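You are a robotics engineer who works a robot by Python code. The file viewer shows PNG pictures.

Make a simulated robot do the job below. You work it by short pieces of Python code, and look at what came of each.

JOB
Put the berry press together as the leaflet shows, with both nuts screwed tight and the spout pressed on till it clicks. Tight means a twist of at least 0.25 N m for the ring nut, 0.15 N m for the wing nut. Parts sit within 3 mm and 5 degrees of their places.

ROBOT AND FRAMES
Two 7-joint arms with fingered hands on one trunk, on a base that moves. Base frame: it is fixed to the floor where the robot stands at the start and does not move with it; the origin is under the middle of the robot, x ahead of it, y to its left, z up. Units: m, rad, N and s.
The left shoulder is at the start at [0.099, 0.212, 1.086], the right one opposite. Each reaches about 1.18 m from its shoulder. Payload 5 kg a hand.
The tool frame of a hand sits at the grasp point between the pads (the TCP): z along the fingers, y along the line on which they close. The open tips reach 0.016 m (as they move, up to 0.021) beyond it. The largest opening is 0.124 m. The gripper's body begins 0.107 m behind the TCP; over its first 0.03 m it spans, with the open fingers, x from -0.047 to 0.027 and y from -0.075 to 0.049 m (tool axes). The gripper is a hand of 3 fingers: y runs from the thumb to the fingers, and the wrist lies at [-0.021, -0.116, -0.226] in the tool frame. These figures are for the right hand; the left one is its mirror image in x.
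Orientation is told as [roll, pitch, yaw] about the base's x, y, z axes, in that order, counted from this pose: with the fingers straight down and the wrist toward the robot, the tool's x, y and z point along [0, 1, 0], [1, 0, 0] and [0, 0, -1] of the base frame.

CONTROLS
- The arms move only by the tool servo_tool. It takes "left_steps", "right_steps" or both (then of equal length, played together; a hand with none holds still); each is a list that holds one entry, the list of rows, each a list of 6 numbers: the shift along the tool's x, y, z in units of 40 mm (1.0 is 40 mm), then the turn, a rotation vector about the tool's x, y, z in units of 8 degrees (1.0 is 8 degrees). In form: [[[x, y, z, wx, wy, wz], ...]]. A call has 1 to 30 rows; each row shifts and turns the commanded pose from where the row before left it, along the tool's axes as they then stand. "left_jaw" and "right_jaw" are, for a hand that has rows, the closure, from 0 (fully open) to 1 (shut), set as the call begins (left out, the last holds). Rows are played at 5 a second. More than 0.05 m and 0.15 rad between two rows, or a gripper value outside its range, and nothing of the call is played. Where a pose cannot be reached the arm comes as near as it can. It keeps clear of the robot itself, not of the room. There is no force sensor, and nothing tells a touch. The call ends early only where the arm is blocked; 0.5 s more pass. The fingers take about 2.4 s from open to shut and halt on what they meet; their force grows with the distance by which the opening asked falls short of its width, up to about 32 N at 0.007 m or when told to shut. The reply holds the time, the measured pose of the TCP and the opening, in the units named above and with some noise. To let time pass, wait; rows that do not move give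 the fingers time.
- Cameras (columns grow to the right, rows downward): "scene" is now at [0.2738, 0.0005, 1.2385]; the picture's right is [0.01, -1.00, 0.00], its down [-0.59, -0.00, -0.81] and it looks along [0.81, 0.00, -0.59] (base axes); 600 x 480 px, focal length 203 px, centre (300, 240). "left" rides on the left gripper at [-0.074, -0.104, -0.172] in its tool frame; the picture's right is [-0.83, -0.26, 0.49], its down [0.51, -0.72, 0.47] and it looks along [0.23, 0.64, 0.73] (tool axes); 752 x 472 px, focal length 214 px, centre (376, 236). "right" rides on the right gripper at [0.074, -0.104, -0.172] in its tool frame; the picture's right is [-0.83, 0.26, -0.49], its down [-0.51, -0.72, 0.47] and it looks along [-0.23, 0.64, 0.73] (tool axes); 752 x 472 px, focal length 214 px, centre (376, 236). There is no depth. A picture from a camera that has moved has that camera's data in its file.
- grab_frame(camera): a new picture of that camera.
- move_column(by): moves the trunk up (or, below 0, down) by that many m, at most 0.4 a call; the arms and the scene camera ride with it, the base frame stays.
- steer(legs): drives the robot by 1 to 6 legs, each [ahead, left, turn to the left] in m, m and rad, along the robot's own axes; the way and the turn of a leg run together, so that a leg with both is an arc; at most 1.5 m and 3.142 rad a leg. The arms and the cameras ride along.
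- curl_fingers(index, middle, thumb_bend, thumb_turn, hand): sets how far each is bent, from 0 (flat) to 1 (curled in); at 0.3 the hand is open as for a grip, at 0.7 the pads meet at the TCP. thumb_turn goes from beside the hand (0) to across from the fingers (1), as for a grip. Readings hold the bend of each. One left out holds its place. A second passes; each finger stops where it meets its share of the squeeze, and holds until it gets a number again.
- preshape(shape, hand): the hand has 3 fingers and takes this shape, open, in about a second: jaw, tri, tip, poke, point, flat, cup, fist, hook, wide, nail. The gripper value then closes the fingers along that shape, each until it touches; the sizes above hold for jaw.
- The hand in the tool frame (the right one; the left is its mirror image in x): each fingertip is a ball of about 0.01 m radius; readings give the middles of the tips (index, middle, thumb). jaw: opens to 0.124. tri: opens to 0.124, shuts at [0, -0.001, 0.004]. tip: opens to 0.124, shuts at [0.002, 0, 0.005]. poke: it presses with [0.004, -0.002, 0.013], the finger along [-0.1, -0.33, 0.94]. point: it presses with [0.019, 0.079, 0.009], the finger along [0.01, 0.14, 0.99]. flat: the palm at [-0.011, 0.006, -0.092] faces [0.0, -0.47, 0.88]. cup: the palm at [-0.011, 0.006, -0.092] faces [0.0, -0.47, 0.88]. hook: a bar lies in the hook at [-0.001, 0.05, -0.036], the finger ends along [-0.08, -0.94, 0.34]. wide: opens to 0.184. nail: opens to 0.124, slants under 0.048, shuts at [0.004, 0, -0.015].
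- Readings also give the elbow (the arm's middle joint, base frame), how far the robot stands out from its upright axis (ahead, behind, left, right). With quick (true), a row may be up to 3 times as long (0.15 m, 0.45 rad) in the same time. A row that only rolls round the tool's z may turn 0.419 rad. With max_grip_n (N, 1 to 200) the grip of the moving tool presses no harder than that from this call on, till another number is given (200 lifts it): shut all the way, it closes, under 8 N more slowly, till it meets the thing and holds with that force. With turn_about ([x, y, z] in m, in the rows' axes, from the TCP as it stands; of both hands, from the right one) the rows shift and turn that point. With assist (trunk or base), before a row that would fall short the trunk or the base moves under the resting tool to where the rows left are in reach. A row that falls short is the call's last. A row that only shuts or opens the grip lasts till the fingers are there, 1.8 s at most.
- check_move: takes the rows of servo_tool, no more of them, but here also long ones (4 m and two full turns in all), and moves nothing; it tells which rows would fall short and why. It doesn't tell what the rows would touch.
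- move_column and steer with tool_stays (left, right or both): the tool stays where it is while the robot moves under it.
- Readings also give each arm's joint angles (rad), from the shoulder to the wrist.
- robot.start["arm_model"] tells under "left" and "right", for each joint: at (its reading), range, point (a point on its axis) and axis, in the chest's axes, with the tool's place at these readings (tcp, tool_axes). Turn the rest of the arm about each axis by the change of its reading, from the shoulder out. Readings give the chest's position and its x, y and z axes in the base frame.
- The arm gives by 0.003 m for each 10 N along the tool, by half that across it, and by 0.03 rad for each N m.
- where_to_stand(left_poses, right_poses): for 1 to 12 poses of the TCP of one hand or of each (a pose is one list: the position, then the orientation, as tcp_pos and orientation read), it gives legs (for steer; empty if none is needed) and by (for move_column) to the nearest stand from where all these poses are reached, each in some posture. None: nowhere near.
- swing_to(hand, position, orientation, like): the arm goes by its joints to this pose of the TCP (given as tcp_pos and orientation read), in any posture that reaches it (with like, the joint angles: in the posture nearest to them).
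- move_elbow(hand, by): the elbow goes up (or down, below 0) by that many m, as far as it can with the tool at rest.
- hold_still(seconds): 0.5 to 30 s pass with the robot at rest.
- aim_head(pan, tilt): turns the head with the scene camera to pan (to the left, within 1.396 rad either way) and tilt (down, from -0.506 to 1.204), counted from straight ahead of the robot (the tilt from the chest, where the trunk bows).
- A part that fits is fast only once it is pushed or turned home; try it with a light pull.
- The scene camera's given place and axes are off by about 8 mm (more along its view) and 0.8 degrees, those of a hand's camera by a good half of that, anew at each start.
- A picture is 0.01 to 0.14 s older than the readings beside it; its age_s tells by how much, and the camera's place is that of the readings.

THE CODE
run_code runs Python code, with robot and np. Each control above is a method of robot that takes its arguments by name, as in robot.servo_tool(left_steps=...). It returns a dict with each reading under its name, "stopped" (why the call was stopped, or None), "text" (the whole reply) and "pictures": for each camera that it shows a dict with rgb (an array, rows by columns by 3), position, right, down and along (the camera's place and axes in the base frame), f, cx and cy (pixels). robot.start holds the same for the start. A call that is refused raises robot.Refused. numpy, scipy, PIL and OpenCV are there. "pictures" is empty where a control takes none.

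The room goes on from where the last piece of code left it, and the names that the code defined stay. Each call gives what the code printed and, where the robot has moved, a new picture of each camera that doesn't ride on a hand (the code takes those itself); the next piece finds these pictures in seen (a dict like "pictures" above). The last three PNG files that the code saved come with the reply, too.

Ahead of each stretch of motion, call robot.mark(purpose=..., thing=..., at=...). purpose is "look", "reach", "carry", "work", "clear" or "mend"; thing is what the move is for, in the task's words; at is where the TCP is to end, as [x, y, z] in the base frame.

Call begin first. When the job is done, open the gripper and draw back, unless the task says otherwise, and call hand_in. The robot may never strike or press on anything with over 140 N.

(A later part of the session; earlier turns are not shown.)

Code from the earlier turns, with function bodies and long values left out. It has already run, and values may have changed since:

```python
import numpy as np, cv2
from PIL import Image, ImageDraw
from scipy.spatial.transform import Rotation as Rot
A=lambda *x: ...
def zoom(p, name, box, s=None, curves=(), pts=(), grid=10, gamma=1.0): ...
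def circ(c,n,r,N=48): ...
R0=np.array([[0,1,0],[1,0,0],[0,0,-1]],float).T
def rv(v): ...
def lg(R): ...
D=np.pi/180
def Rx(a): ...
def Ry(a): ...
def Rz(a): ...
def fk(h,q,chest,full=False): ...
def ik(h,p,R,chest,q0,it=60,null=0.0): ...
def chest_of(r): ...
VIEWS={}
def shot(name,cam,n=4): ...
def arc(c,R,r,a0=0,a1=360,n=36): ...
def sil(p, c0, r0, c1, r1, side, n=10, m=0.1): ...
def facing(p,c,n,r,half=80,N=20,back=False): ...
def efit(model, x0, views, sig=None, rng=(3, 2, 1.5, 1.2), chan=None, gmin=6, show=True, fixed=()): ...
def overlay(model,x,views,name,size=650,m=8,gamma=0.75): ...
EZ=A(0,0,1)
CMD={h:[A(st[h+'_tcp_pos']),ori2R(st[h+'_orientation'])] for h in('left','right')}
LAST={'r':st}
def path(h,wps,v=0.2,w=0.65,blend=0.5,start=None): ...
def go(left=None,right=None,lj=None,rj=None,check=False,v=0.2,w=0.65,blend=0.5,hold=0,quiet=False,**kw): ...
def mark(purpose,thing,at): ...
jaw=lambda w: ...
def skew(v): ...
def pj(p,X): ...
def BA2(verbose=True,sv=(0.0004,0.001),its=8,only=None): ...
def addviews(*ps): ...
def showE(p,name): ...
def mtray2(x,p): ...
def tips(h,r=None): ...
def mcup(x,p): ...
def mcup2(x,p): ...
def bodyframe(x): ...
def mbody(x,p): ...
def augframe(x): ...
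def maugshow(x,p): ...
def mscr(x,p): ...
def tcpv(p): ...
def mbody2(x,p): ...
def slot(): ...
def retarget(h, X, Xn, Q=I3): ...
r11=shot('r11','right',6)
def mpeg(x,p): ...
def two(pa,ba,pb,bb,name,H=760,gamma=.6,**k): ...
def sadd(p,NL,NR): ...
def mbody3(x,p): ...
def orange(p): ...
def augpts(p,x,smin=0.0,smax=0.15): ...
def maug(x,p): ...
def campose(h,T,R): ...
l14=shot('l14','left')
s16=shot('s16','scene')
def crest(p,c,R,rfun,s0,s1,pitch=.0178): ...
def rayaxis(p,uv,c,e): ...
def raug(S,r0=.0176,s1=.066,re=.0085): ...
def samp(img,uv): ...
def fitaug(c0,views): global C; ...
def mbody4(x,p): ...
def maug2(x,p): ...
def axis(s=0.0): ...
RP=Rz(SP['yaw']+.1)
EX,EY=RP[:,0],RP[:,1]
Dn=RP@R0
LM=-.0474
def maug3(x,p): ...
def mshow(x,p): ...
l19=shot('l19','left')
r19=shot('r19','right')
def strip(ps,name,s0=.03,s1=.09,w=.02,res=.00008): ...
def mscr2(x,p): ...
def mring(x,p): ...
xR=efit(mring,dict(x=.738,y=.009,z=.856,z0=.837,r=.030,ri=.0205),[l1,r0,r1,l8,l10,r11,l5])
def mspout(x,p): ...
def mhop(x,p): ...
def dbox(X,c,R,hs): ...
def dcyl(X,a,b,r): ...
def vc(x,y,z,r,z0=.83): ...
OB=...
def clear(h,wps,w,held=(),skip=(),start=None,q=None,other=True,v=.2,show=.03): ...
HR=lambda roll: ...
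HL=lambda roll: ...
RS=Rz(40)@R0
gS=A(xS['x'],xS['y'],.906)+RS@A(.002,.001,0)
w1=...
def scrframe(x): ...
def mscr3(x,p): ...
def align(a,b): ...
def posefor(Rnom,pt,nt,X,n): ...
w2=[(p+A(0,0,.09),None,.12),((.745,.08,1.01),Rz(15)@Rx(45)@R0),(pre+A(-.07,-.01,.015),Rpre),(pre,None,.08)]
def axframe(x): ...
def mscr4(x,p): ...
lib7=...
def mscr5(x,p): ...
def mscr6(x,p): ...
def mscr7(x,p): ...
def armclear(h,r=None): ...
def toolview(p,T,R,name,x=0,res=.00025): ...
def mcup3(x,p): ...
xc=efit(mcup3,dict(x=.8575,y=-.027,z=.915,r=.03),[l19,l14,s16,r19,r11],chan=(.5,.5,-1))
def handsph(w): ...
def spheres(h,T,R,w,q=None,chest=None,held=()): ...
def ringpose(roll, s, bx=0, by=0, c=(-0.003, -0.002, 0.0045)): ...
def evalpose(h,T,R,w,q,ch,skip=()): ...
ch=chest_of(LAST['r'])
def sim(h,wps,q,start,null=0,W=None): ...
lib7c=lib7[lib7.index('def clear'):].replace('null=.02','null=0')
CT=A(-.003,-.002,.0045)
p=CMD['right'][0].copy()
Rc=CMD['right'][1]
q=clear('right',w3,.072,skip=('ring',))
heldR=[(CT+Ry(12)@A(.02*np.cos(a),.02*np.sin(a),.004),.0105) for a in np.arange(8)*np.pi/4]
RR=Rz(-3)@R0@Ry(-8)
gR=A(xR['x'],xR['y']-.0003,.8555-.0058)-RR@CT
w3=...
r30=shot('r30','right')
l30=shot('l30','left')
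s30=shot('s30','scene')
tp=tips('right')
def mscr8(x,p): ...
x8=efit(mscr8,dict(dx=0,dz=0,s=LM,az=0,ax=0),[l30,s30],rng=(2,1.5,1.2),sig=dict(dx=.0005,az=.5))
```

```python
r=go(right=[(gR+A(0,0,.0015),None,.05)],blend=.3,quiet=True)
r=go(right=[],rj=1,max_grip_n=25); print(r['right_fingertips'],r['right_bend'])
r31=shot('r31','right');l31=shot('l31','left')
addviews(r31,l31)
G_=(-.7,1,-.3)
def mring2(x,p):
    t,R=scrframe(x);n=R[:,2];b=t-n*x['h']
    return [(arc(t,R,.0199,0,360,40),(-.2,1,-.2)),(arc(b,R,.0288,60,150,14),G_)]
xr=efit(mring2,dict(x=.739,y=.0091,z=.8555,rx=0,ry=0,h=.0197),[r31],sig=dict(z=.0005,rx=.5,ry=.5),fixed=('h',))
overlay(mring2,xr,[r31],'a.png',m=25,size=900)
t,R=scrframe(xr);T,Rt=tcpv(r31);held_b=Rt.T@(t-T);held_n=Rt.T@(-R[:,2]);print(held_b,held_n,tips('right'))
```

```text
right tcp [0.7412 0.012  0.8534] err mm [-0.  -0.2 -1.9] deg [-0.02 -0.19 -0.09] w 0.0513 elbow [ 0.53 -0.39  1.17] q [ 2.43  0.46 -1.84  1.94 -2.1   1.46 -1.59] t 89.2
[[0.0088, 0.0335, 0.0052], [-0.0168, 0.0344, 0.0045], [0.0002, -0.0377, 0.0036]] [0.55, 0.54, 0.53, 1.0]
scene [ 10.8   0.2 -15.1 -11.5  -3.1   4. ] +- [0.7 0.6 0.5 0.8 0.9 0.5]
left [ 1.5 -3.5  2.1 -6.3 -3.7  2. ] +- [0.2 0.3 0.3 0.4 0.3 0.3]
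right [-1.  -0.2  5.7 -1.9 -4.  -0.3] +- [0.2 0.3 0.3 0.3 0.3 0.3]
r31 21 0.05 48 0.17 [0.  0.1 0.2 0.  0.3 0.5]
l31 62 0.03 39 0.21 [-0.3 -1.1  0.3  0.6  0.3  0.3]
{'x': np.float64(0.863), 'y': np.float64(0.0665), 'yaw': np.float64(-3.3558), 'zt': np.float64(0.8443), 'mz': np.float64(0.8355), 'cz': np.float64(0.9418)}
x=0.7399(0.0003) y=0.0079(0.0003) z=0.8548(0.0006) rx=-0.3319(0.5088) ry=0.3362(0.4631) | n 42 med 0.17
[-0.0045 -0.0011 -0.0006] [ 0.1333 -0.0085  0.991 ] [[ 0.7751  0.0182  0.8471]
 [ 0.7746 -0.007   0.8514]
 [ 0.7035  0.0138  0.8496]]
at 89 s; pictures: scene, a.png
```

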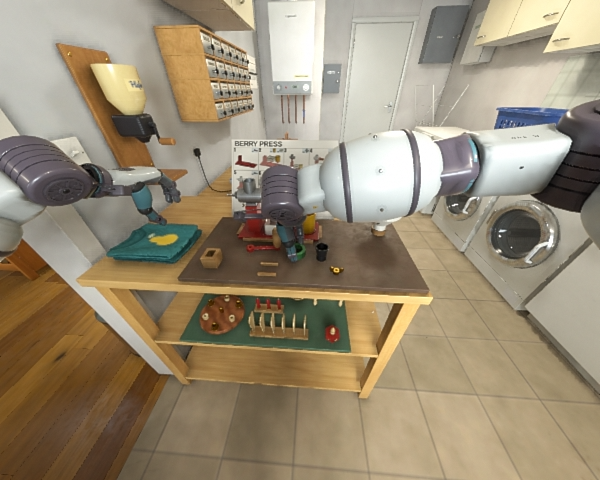

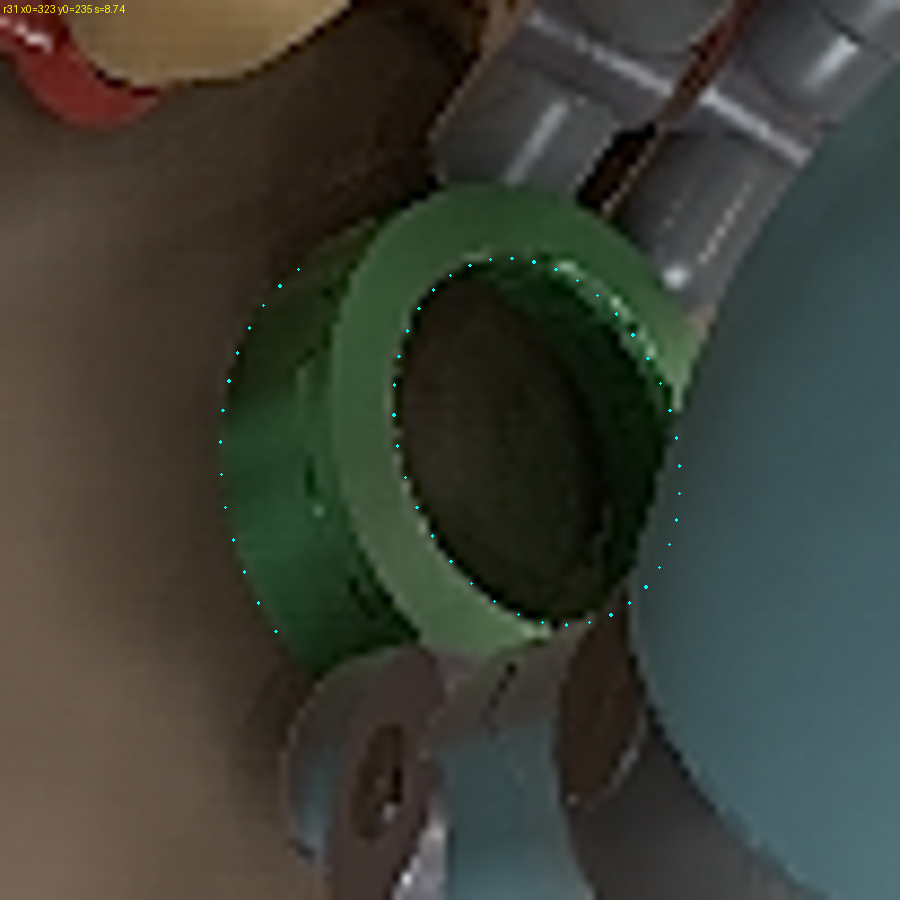

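```python
def ringcmd(roll,s,dz=0,dx=0,by=8):
    # s: place of the nut's rear face along the axis
    return posefor(HR(roll)@Ry(-by),held_b,held_n,axis(s)+A(0,0,dz)+EX*dx,EY)
heldR=[(held_b+held_n*.01+Ry(8)@A(.02*np.cos(a),.02*np.sin(a),0),.0105) for a in np.arange(8)*np.pi/4]
pre,Rpre=ringcmd(0,-.172,-.0015);p=CMD['right'][0].copy()
w4=[(p+A(0,0,.07),None,.12),(pre+A(-.07,-.012,.01),Rpre),(pre,None,.08),(ringcmd(0,-.120,-.0015)[0],None,.05)]
q=clear('right',w4,.052,heldR,skip=('ring','scr','barrel'),show=.035)
for s in(-.068,):
    qq=q
    for roll in(0,-10,0,20,40,50,60):
        qq,e,t=evalpose('right',*ringcmd(roll,s),.066,qq,ch,skip=('ring','barrel'));print('  ',roll,t,'| q6 %.2f err %.3f'%(qq[5],e))
go(right=w4,check=True)
mark('carry','ring nut',w4[-1][0])
r=go(right=w4);print(r['right_fingertips']);armclear('right')
r32=shot('r32','right');l32=shot('l32','left');s32=shot('s32','scene')
addviews(r32,l32,s32)
two(r32,(310,230,420,350),l32,(550,0,720,130),'a.png',H=680)
```

```text
held-table -1@0; index-table 2@0; thumb-table 4@0; middle-table 6@0; index-tray 17@0; index-handle 19@0; middle-cup 20@0; middle-tray 20@0; held-cup 22@32; held-handle 24@6; held-spout 28@0; palm-cup 32@39 | ik 0.000 [ 1.85  0.78 -1.31  1.76 -2.31  0.19 -1.15] elbow [ 0.45 -0.52  0.97]
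   0 thumb-scr 14 middle-scr 17 index-scr 17 palm-scr 19 | q6 0.28 err 0.000
   -10 thumb-scr 14 arm-table 16 middle-scr 17 index-scr 17 | q6 0.20 err 0.000
   0 thumb-scr 14 middle-scr 17 index-scr 17 palm-scr 19 | q6 0.27 err 0.000
   20 thumb-scr 14 middle-scr 17 index-scr 17 palm-scr 19 | q6 0.37 err 0.000
   40 palm-cup 12 thumb-scr 14 middle-scr 17 index-scr 17 | q6 0.52 err 0.000
   50 palm-cup 9 middle-cup 9 thumb-scr 14 middle-scr 17 | q6 0.64 err 0.000
   60 middle-cup 3 palm-cup 7 thumb-scr 14 middle-tray 16 | q6 0.76 err 0.000
28 rows: every row is in reach
right fingertips at the last pose, as now bent (base frame): [[0.898, 0.036, 0.982], [0.898, 0.033, 0.957], [0.826, 0.039, 0.973]]
right tcp [0.8632 0.0327 0.9742] err mm [ 0.4 -0.4 -0.4] deg [-0.   -0.09 -0.14] w 0.0477 elbow [ 0.45 -0.52  0.97] q [ 1.85  0.78 -1.32  1.76 -2.34  0.18 -1.12] t 95.2
[[0.009, 0.0332, 0.0055], [-0.0166, 0.0342, 0.0041], [0.0006, -0.0354, 0.0034]]
now: [('wrist', 'hopper', 53), ('arm', 'table', 57), ('arm', 'table', 59), ('arm', 'hopper', 68)]
scene [ 10.8   0.3 -15.  -11.3  -3.1   4. ] +- [0.6 0.6 0.5 0.7 0.8 0.5]
left [ 1.5 -3.6  2.1 -6.4 -3.7  2.1] +- [0.2 0.3 0.3 0.4 0.3 0.3]
right [-1.1 -0.2  5.8 -1.9 -4.  -0.3] +- [0.2 0.3 0.3 0.3 0.3 0.3]
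r32 49 0.05 39 0.11 [-0.9  0.2  0.3  1.   0.2  0.4]
l32 57 0.04 41 0.22 [-0.2 -1.   0.4  0.4  0.6 -0.1]
s32 41 0.06 149 0.14 [-0.  -0.  -0.   0.  -0.1 -0.1]
{'x': np.float64(0.8632), 'y': np.float64(0.0665), 'yaw': np.float64(-3.3529), 'zt': np.float64(0.8442), 'mz': np.float64(0.8354), 'cz': np.float64(0.9418)}
a.png box (310, 230, 420, 350) scale 5.667
a.png box (550, 0, 720, 130) scale 5.231
at 95 s; pictures: scene, a.png
```

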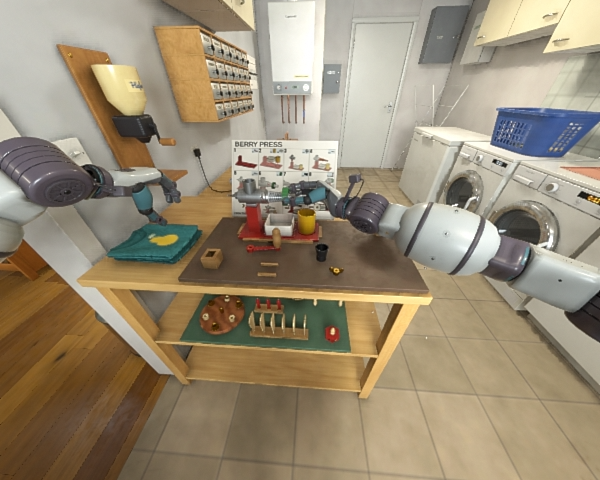

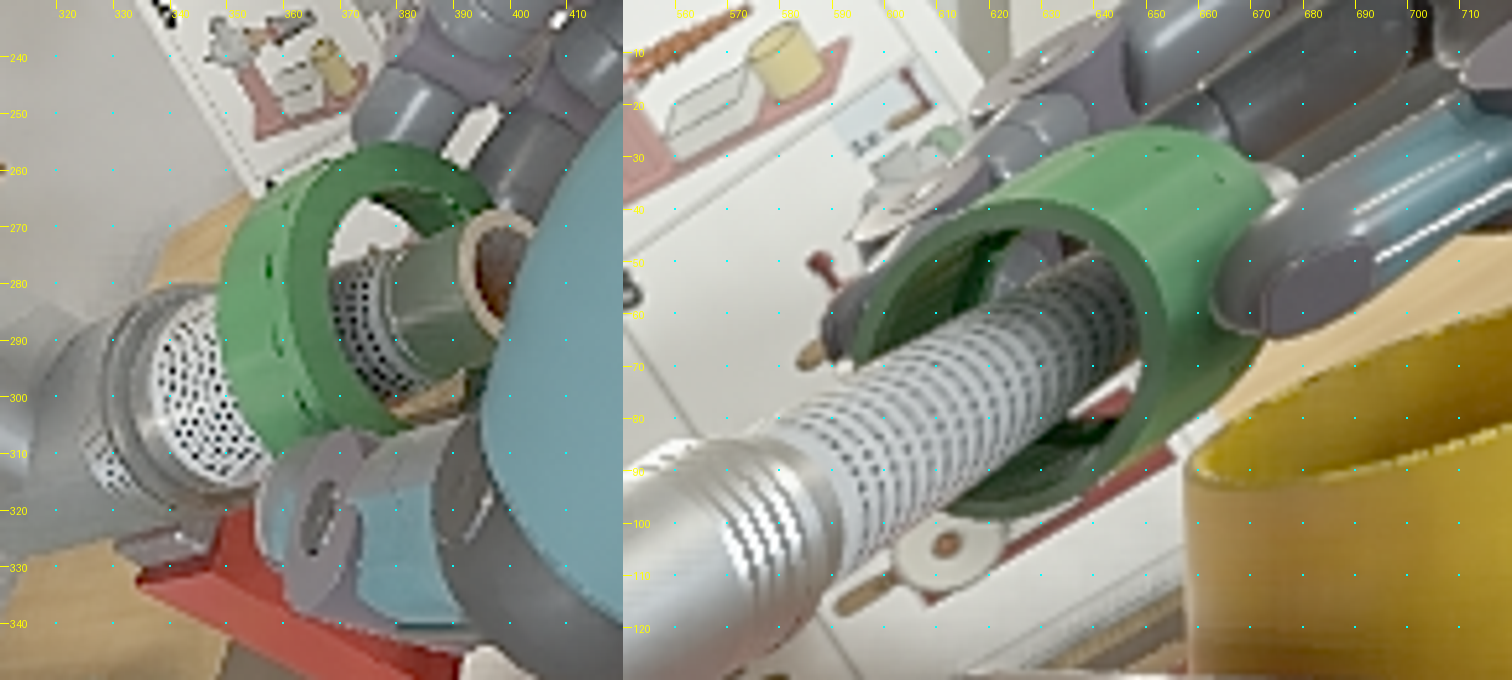

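```python
def mring3(x,p):
    t,e,Rc=axframe(x);f=t+e*x['h'];out=[]
    if p['cam']=='left':
        out=[(facing(p,f,e,x['ri'],75),None),(facing(p,f,e,x['r'],90,back=True)[:8],G_),(facing(p,f,e,x['r'],90,back=True)[-4:],G_),(sil(p,t+e*.002,x['r'],f,x['r'],1,7),G_),(sil(p,t+e*.002,x['r'],f,x['r'],-1,7),G_)]
    else:
        out=[(facing(p,t,e,.0199,60),G_),(facing(p,f,e,x['r'],60),G_),(facing(p,t,e,x['r']-.0005,90,back=True)[-6:],G_),(facing(p,t,e,x['r']-.0005,90,back=True)[:6],G_)]
    return out
x9=efit(mring3,dict(dx=0,dz=-.0015,s=-.120,az=0,ax=0,h=.0197,r=.0288,ri=.0245),[l32,r32],rng=(3,2,1.5,1.2),sig=dict(h=.0005,r=.0003))
overlay(mring3,x9,[l32,r32],'b.png',m=10,size=750)
```

```text
dx=0.0005(0.0001) dz=-0.0005(0.0001) s=-0.1195(0.0003) az=0.8025(0.3532) ax=1.6628(0.3893) h=0.0179(0.0003) r=0.0293(0.0001) ri=0.0245(0.0003) | n 78 med 0.12
at 95 s; pictures: b.png
```

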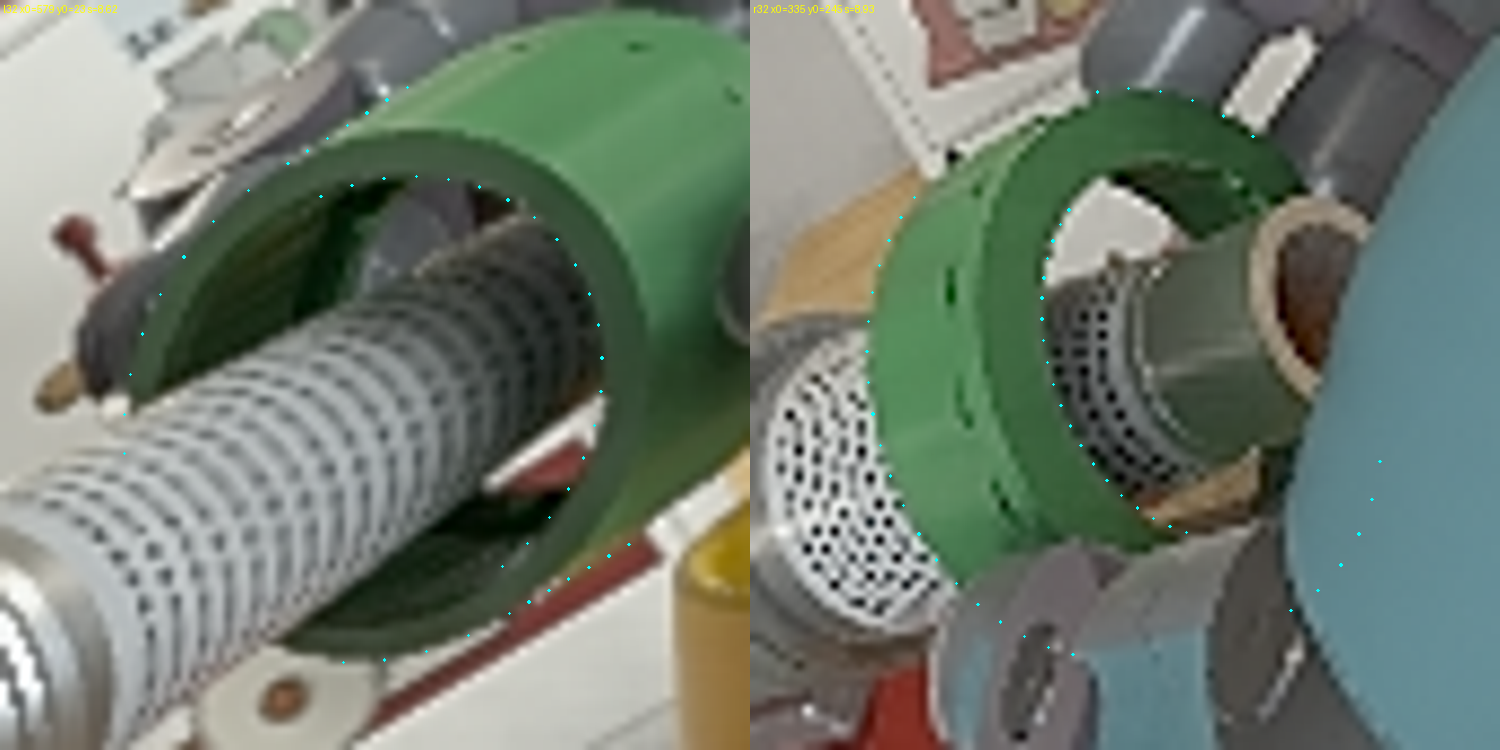

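```python
t,e,_=axframe(x9);Q=rv(.6*lg(align(e,EY)));HRING=.0185;f=t+e*HRING
W=[retarget('right',f,axis(s)+A(0,0,dz),Q) for s,dz in((-.060,-.0018),(-.0478,-.0018),(-.0465,.0003),(-.0445,.0003))]
mark('work','ring nut',W[-1][0])
r=go(right=[(*W[0],.04),(*W[1],.015),(*W[2],.005),(*W[3],.006)],blend=.2);print(r['right_fingertips'])
r33=shot('r33','right');l33=shot('l33','left')
addviews(r33,l33)
def mring4(x,p):
    t,e,Rc=axframe(x);f=t+e*HRING
    if p['cam']=='left':
        return [(facing(p,f,e,.0245,70),G_),(facing(p,t,e,.029,85)[:5],G_),(facing(p,t,e,.029,85)[-5:],G_),(sil(p,t+e*.002,.0293,f,.0293,1,7),G_),(sil(p,t+e*.002,.0293,f,.0293,-1,7),G_)]
    return [(facing(p,t,e,.0199,60),G_),(facing(p,f,e,.0293,60),G_),(facing(p,t,e,.0288,90,back=True)[:6],G_)]
x10=efit(mring4,dict(dx=0,dz=0,s=-.064,az=0,ax=0),[l33,r33],rng=(3,2,1.5,1.2))
overlay(mring4,x10,[l33,r33],'b.png',m=20,size=750)
```

```text
right tcp [0.8649 0.0881 0.9745] err mm [-0.8 -1.6 -0.7] deg [-0.01 -0.11 -0.03] w 0.0475 elbow [ 0.47 -0.48  0.94] q [ 1.79  0.67 -1.23  1.74 -2.43  0.3  -1.11] t 98.3
[[0.009, 0.0332, 0.0055], [-0.0159, 0.0341, 0.0051], [-0.0001, -0.0361, 0.003]]
scene [ 10.8   0.3 -14.9 -11.3  -3.2   4. ] +- [0.6 0.6 0.5 0.7 0.8 0.5]
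left [ 1.5 -3.6  2.2 -6.5 -3.7  2.1] +- [0.2 0.2 0.3 0.4 0.3 0.3]
right [-1.1 -0.3  5.9 -1.9 -4.1 -0.3] +- [0.2 0.3 0.3 0.3 0.3 0.3]
r33 51 0.05 29 0.20 [ 0.6  0.2  0.5  0.6 -0.7 -0.3]
l33 54 0.03 40 0.17 [-0.1 -1.   0.   0.5  0.1  0.2]
{'x': np.float64(0.8633), 'y': np.float64(0.0665), 'yaw': np.float64(-3.3522), 'zt': np.float64(0.8442), 'mz': np.float64(0.8353), 'cz': np.float64(0.9417)}
dx=0.0008(0.0002) dz=-0.0011(0.0001) s=-0.0645(0.0003) az=0.2635(0.5168) ax=0.4038(0.6551) | n 50 med 0.10
at 98 s; pictures: scene, b.png
```

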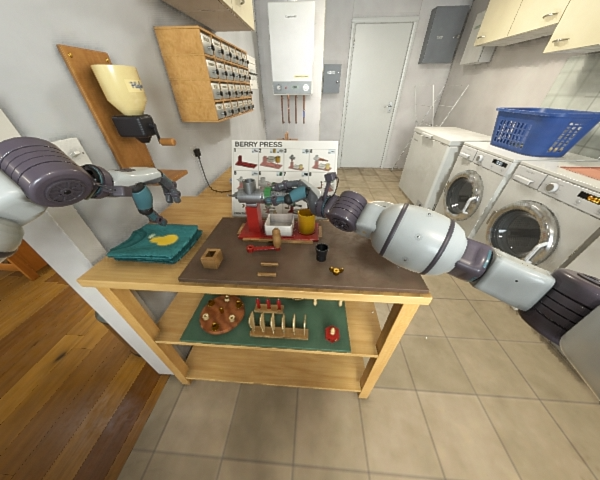

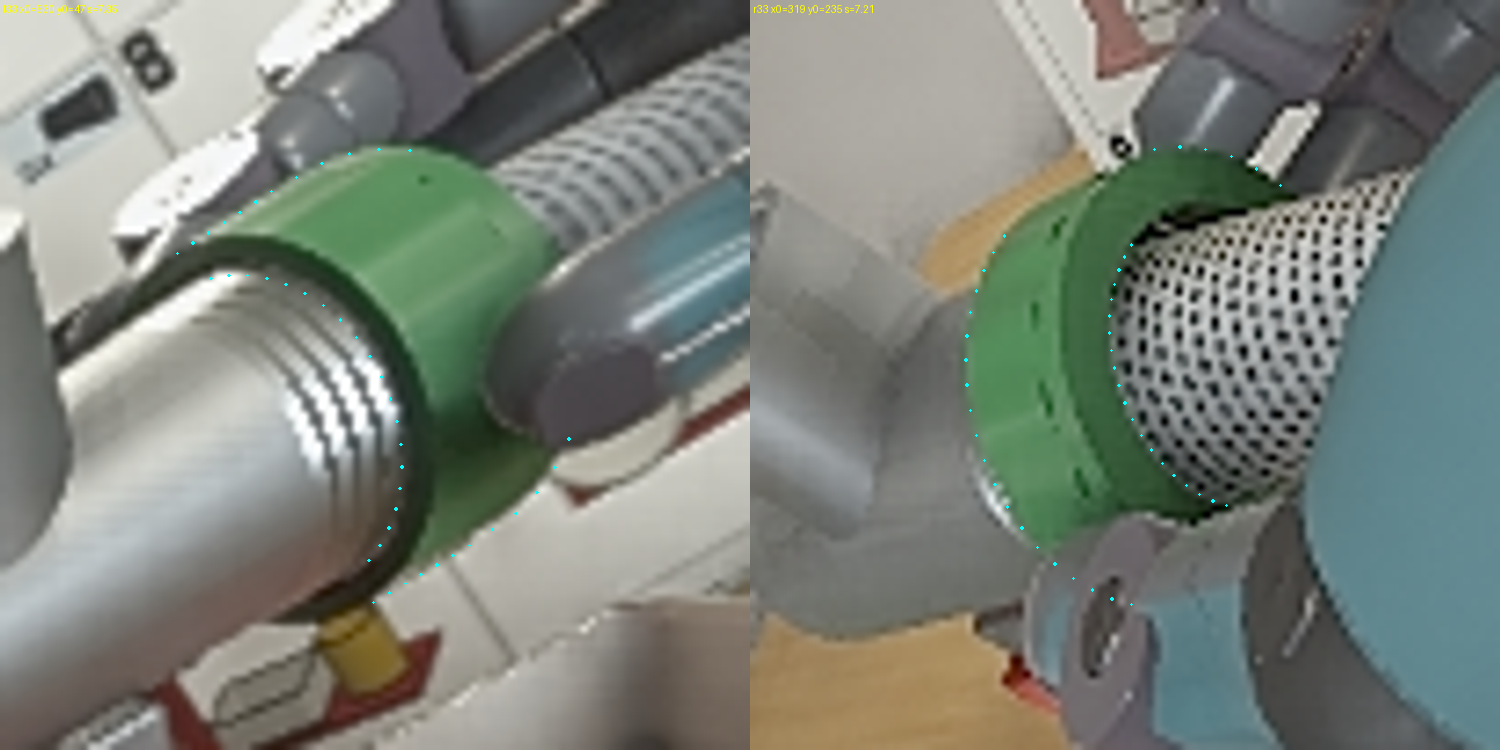

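```python
import inspect
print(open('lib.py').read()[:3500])
r=LAST['r'];print(r['text'])
print(CMD)
l=VIEWS['l33'];rr=VIEWS['r33']
Image.fromarray(np.clip(l['rgb'],0,255).astype(np.uint8)).resize((1504,944)).save('l.png')
Image.fromarray(np.clip(rr['rgb'],0,255).astype(np.uint8)).resize((1504,944)).save('r.png')
```

```text
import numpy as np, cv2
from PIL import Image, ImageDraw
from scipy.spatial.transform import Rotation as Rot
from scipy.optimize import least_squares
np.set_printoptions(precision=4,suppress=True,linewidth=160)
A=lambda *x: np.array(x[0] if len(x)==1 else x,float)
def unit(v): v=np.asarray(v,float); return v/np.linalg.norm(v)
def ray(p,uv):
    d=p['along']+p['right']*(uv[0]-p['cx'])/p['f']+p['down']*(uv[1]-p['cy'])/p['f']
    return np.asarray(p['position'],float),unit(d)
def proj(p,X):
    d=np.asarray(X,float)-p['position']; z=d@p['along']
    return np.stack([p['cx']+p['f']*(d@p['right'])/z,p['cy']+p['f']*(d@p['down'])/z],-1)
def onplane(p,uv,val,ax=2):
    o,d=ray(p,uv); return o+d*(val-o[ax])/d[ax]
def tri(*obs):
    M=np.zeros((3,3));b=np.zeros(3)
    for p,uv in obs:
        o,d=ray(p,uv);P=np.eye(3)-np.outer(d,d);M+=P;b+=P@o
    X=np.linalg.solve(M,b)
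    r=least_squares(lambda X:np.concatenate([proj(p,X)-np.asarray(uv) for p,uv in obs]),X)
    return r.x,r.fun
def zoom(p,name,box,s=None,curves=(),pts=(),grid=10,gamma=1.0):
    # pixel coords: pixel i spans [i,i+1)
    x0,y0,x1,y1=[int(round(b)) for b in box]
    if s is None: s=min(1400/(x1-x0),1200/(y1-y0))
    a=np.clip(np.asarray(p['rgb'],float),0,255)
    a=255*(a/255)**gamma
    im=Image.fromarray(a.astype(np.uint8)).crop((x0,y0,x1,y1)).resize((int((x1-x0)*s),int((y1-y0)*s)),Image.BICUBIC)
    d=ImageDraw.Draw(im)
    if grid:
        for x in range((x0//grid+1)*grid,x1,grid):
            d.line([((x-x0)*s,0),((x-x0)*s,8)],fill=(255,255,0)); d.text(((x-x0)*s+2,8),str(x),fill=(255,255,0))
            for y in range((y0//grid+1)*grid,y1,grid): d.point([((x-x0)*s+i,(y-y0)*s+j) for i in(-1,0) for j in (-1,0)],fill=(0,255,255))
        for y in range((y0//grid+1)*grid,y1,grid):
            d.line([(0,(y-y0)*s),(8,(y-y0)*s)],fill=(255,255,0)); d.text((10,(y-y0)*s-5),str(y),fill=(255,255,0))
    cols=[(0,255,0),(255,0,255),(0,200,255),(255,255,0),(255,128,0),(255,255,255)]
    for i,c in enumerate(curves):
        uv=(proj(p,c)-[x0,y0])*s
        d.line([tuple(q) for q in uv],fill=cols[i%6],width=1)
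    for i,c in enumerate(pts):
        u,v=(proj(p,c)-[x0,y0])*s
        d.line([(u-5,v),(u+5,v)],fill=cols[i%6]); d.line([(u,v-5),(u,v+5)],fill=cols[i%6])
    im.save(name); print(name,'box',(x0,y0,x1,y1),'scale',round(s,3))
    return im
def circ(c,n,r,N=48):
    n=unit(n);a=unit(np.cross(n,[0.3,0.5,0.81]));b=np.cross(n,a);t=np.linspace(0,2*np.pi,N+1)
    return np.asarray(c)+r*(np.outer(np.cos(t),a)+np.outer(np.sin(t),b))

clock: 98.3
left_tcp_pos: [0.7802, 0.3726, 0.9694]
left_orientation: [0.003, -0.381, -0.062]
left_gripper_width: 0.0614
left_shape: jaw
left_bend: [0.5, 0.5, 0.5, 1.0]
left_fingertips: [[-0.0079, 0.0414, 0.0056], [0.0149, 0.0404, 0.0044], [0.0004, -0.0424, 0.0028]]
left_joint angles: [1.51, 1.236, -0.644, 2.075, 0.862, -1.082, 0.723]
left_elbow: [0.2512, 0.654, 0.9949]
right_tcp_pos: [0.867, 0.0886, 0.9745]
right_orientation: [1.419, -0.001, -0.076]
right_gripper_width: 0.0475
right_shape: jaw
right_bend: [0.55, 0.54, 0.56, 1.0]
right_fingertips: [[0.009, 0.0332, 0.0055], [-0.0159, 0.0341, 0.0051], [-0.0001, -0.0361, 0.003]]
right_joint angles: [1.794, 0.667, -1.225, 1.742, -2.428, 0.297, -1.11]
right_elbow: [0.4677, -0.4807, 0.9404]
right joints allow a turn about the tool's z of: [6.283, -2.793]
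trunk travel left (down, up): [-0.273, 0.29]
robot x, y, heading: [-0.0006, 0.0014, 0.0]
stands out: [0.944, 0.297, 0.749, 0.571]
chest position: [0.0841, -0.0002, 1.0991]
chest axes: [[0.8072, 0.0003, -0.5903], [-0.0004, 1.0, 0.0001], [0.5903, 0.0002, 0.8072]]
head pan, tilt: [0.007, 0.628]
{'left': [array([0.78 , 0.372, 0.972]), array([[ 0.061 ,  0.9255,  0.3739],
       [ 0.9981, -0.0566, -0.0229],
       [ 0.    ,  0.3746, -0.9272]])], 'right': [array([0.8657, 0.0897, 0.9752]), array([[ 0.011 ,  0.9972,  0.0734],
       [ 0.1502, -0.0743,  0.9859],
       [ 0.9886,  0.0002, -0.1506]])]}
at 98 s; pictures: l.png, r.png
```

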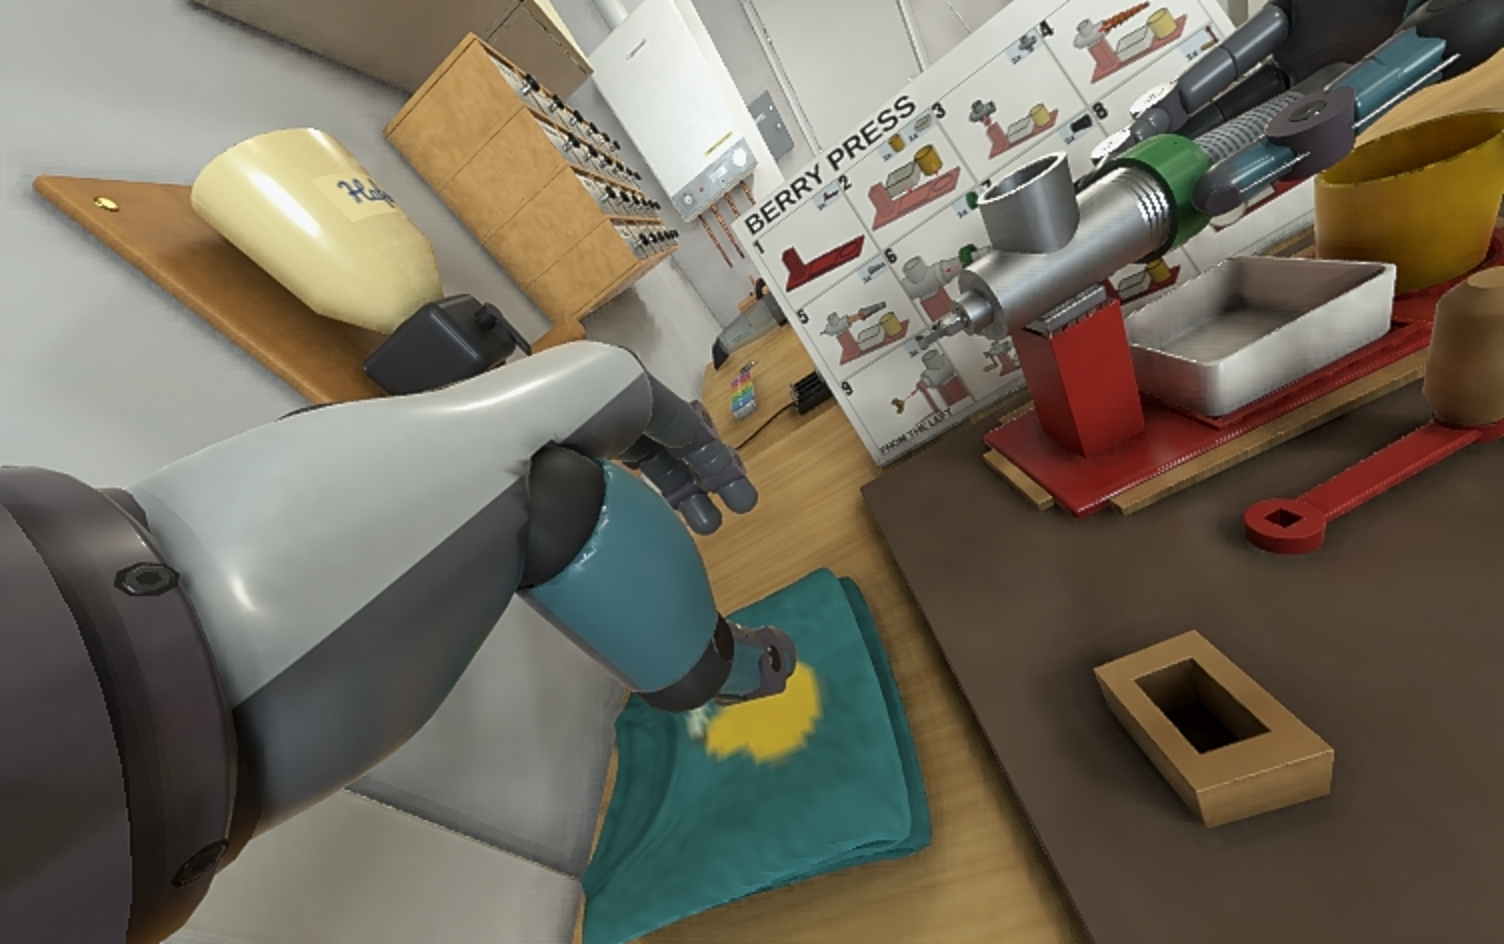

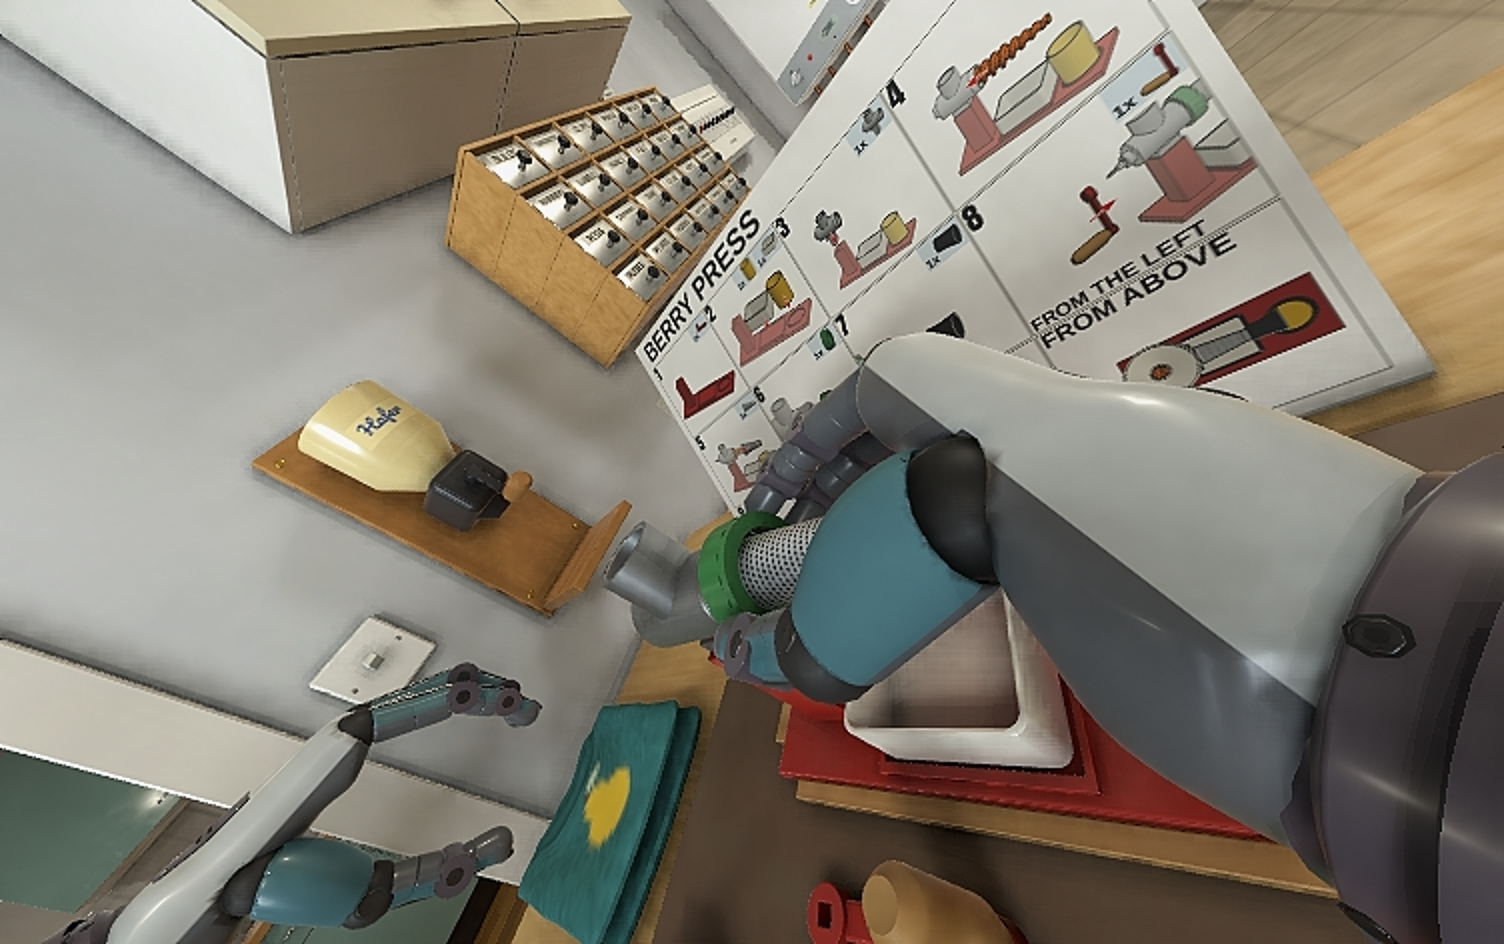

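```python
print(x10, HRING, held_b, held_n)
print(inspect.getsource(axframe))
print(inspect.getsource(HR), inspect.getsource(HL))
overlay(mring4,x10,[VIEWS['l33'],VIEWS['r33']],'a.png',size=800,m=14)
OB.pop('ring',None)
print(list(OB))
p0,R0c=ringcmd(0,-0.0629);print(p0-CMD['right'][0],lg(R0c@CMD['right'][1].T)/D)
q=A(LAST['r']['right_joint angles']);ch=chest_of(LAST['r'])
for roll in (0,15,30,40,45,50,55,60):
    T,R=ringcmd(roll,-.0635,dz=.0005)
    q,e,txt=evalpose('right',T,R,.0475,q,ch,skip=('barrel','scr','auger','throat'))
    print(roll,np.round(q,2),round(e,4),txt)
```

```text
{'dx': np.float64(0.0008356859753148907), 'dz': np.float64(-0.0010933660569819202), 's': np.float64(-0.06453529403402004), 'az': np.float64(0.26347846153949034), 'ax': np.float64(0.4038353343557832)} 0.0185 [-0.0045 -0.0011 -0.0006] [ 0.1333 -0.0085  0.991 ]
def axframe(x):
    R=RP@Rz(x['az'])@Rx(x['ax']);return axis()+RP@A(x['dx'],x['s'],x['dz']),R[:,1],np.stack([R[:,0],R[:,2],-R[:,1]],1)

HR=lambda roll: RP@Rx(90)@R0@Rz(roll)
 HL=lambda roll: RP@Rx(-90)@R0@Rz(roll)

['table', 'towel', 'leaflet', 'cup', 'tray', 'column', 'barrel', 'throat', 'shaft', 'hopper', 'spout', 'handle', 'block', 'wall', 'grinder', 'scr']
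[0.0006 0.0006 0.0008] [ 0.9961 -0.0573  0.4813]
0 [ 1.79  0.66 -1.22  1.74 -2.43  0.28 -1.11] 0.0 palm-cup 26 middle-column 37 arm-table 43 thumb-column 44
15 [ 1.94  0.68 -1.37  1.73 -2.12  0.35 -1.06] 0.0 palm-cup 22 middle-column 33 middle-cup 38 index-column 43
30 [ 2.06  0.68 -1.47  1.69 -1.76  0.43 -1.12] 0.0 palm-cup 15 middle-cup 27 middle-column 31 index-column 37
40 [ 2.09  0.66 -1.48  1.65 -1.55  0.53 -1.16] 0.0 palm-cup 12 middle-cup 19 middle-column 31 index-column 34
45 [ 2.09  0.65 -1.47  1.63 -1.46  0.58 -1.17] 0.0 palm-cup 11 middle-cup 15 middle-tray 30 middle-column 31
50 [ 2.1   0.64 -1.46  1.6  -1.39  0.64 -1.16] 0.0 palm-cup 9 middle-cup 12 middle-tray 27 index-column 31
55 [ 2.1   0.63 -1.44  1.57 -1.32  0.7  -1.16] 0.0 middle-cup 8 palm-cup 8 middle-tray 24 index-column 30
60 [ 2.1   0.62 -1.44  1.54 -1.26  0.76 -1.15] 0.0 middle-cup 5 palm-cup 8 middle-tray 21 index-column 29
at 98 s; pictures: a.png
```

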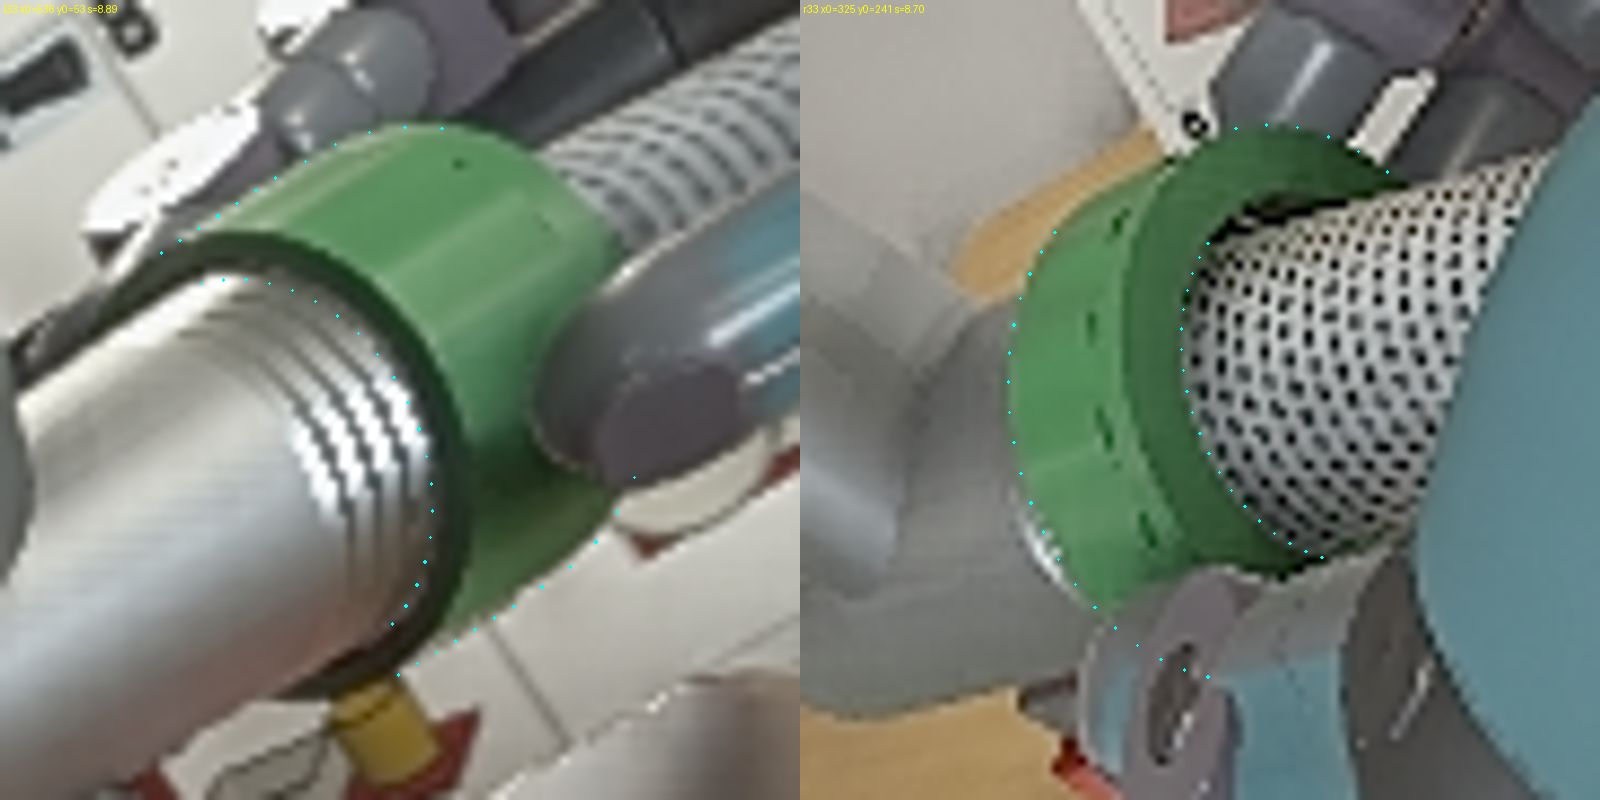

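```python
X=axframe(x10)[0]
Qa=align(axframe(x10)[1],EY)
def rw(roll,ds): return retarget('right',X,axis(x10['s']+ds)+0.2*(X-axis(x10['s'])),rv(EY*roll*D)@Qa)
wps=[(*rw(0,.0003),.01,.3)]+[rw(a,.0003+a/360*.003) for a in(12.5,25,37.5,50)]
mark('work','ring nut',wps[-1][0])
go(right=wps,blend=.3,w=.6)
l34=shot('l34','left');r34=shot('r34','right');addviews(l34,r34)
x11=efit(mring4,{**x10,'dx':0.0002,'dz':-0.0002,'s':x10['s']+.0005},[l34,r34],sig={'az':1.5,'ax':1.5})
overlay(mring4,x11,[l34,r34],'a.png',size=800,m=14)
print(LAST['r']['right_fingertips'])
```

```text
right tcp [0.8686 0.0921 0.9746] err mm [-0.2  1.9  0. ] deg [ 0.17  0.14 -0.41] w 0.0475 elbow [ 0.51 -0.46  1.02] q [ 2.03  0.62 -1.35  1.59 -1.46  0.74 -1.15] t 100.8
scene [ 10.7   0.3 -15.  -11.3  -3.    4.1] +- [0.6 0.5 0.5 0.7 0.8 0.5]
left [ 1.5 -3.6  2.2 -6.5 -3.6  2.2] +- [0.2 0.2 0.3 0.4 0.3 0.3]
right [-1.1 -0.3  5.8 -2.  -4.  -0.3] +- [0.1 0.2 0.2 0.3 0.3 0.3]
l34 55 0.03 36 0.22 [-0.  -0.9  0.   0.7  0.2  0.2]
r34 74 0.06 48 0.08 [-0.  -0.5  0.1 -1.7 -1.3  2.9]
{'x': np.float64(0.8633), 'y': np.float64(0.0666), 'yaw': np.float64(-3.3453), 'zt': np.float64(0.8442), 'mz': np.float64(0.8353), 'cz': np.float64(0.9417)}
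dx=0.0001(0.0001) dz=0.0011(0.0002) s=-0.0631(0.0002) az=2.5360(0.3629) ax=-1.1045(0.3743) | n 60 med 0.19
[[0.0091, 0.0345, 0.0048], [-0.0159, 0.0341, 0.0051], [0.0013, -0.0358, 0.0029]]
at 101 s; pictures: scene, a.png
```

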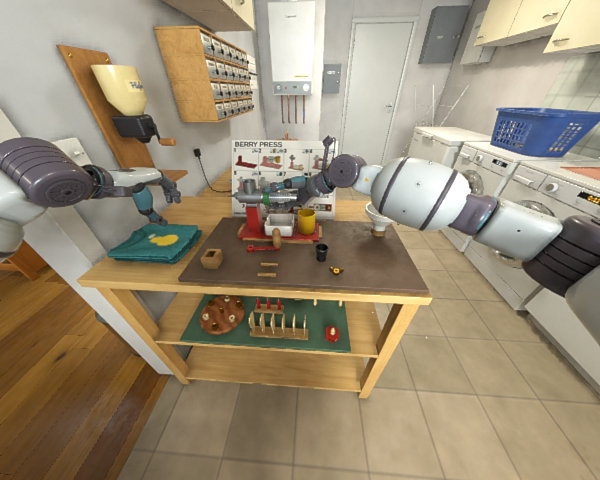

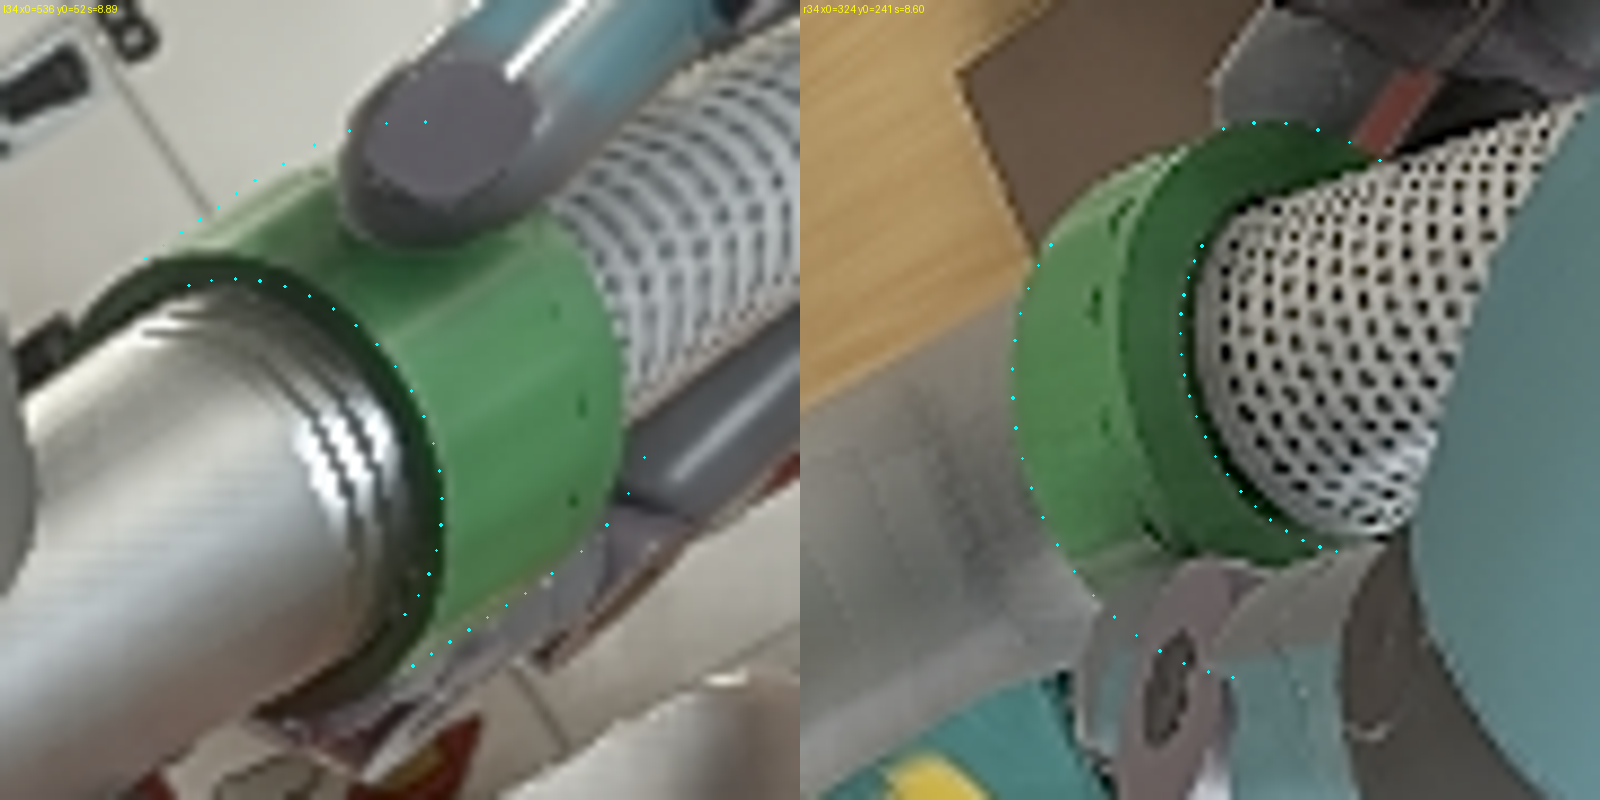

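```python
def mring5(x,p):
    t,e,Rc=axframe(x);f=t+e*HRING
    if p['cam']=='left':
        return [(facing(p,f,e,.0245,70),G_),(facing(p,f,e,.0291,95,24),G_),(facing(p,t,e,.029,85)[x.get('i0',0):x.get('i1',8)],G_),(facing(p,t,e,.029,85)[12:],G_),(sil(p,t+e*.002,.0293,f,.0293,1,7),G_),(sil(p,t+e*.002,.0293,f,.0293,-1,7),G_)]
    return [(facing(p,t,e,.0199,60),G_),(facing(p,f,e,.0293,60),G_),(facing(p,t,e,.0288,90,back=True)[:6],G_)]
x11=efit(mring5,{'dx':0.,'dz':0.,'s':-.0605,'az':0.,'ax':0.},[l34,r34],sig={'az':1.5,'ax':1.5})
overlay(mring5,x11,[l34,r34],'a.png',size=800,m=14)
for n in('r33','r34'):
    T,R=tcpv(VIEWS[n]);print(n,T,(T-axis())@RP, R.T@EY)
x10b=efit(mring5,x10,[VIEWS['l33'],VIEWS['r33']],sig={'az':1.5,'ax':1.5})
for x,n in((x10b,'r33'),(x11,'r34')):
    T,R=tcpv(VIEWS[n]);t,e,_=axframe(x);print(R.T@(t-T),R.T@e)
```

```text
dx=0.0002(0.0001) dz=0.0000(0.0001) s=-0.0614(0.0002) az=-0.0904(0.2831) ax=0.2197(0.2776) | n 61 med 0.06
r33 [0.8657 0.0884 0.9752] [ 0.0006 -0.0636  0.0035] [ 0.1497 -0.0179  0.9886]
r34 [0.8683 0.0914 0.9745] [ 0.0031 -0.0605  0.0028] [ 0.1534 -0.0233  0.9879]
dx=0.0007(0.0001) dz=-0.0010(0.0001) s=-0.0646(0.0002) az=0.2371(0.3196) ax=1.0158(0.3423) | n 65 med 0.11
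[-0.0047  0.     -0.0003] [ 0.1672 -0.0219  0.9857]
[-0.0041  0.0003 -0.0002] [ 0.157  -0.0252  0.9873]
at 101 s; pictures: a.png
```

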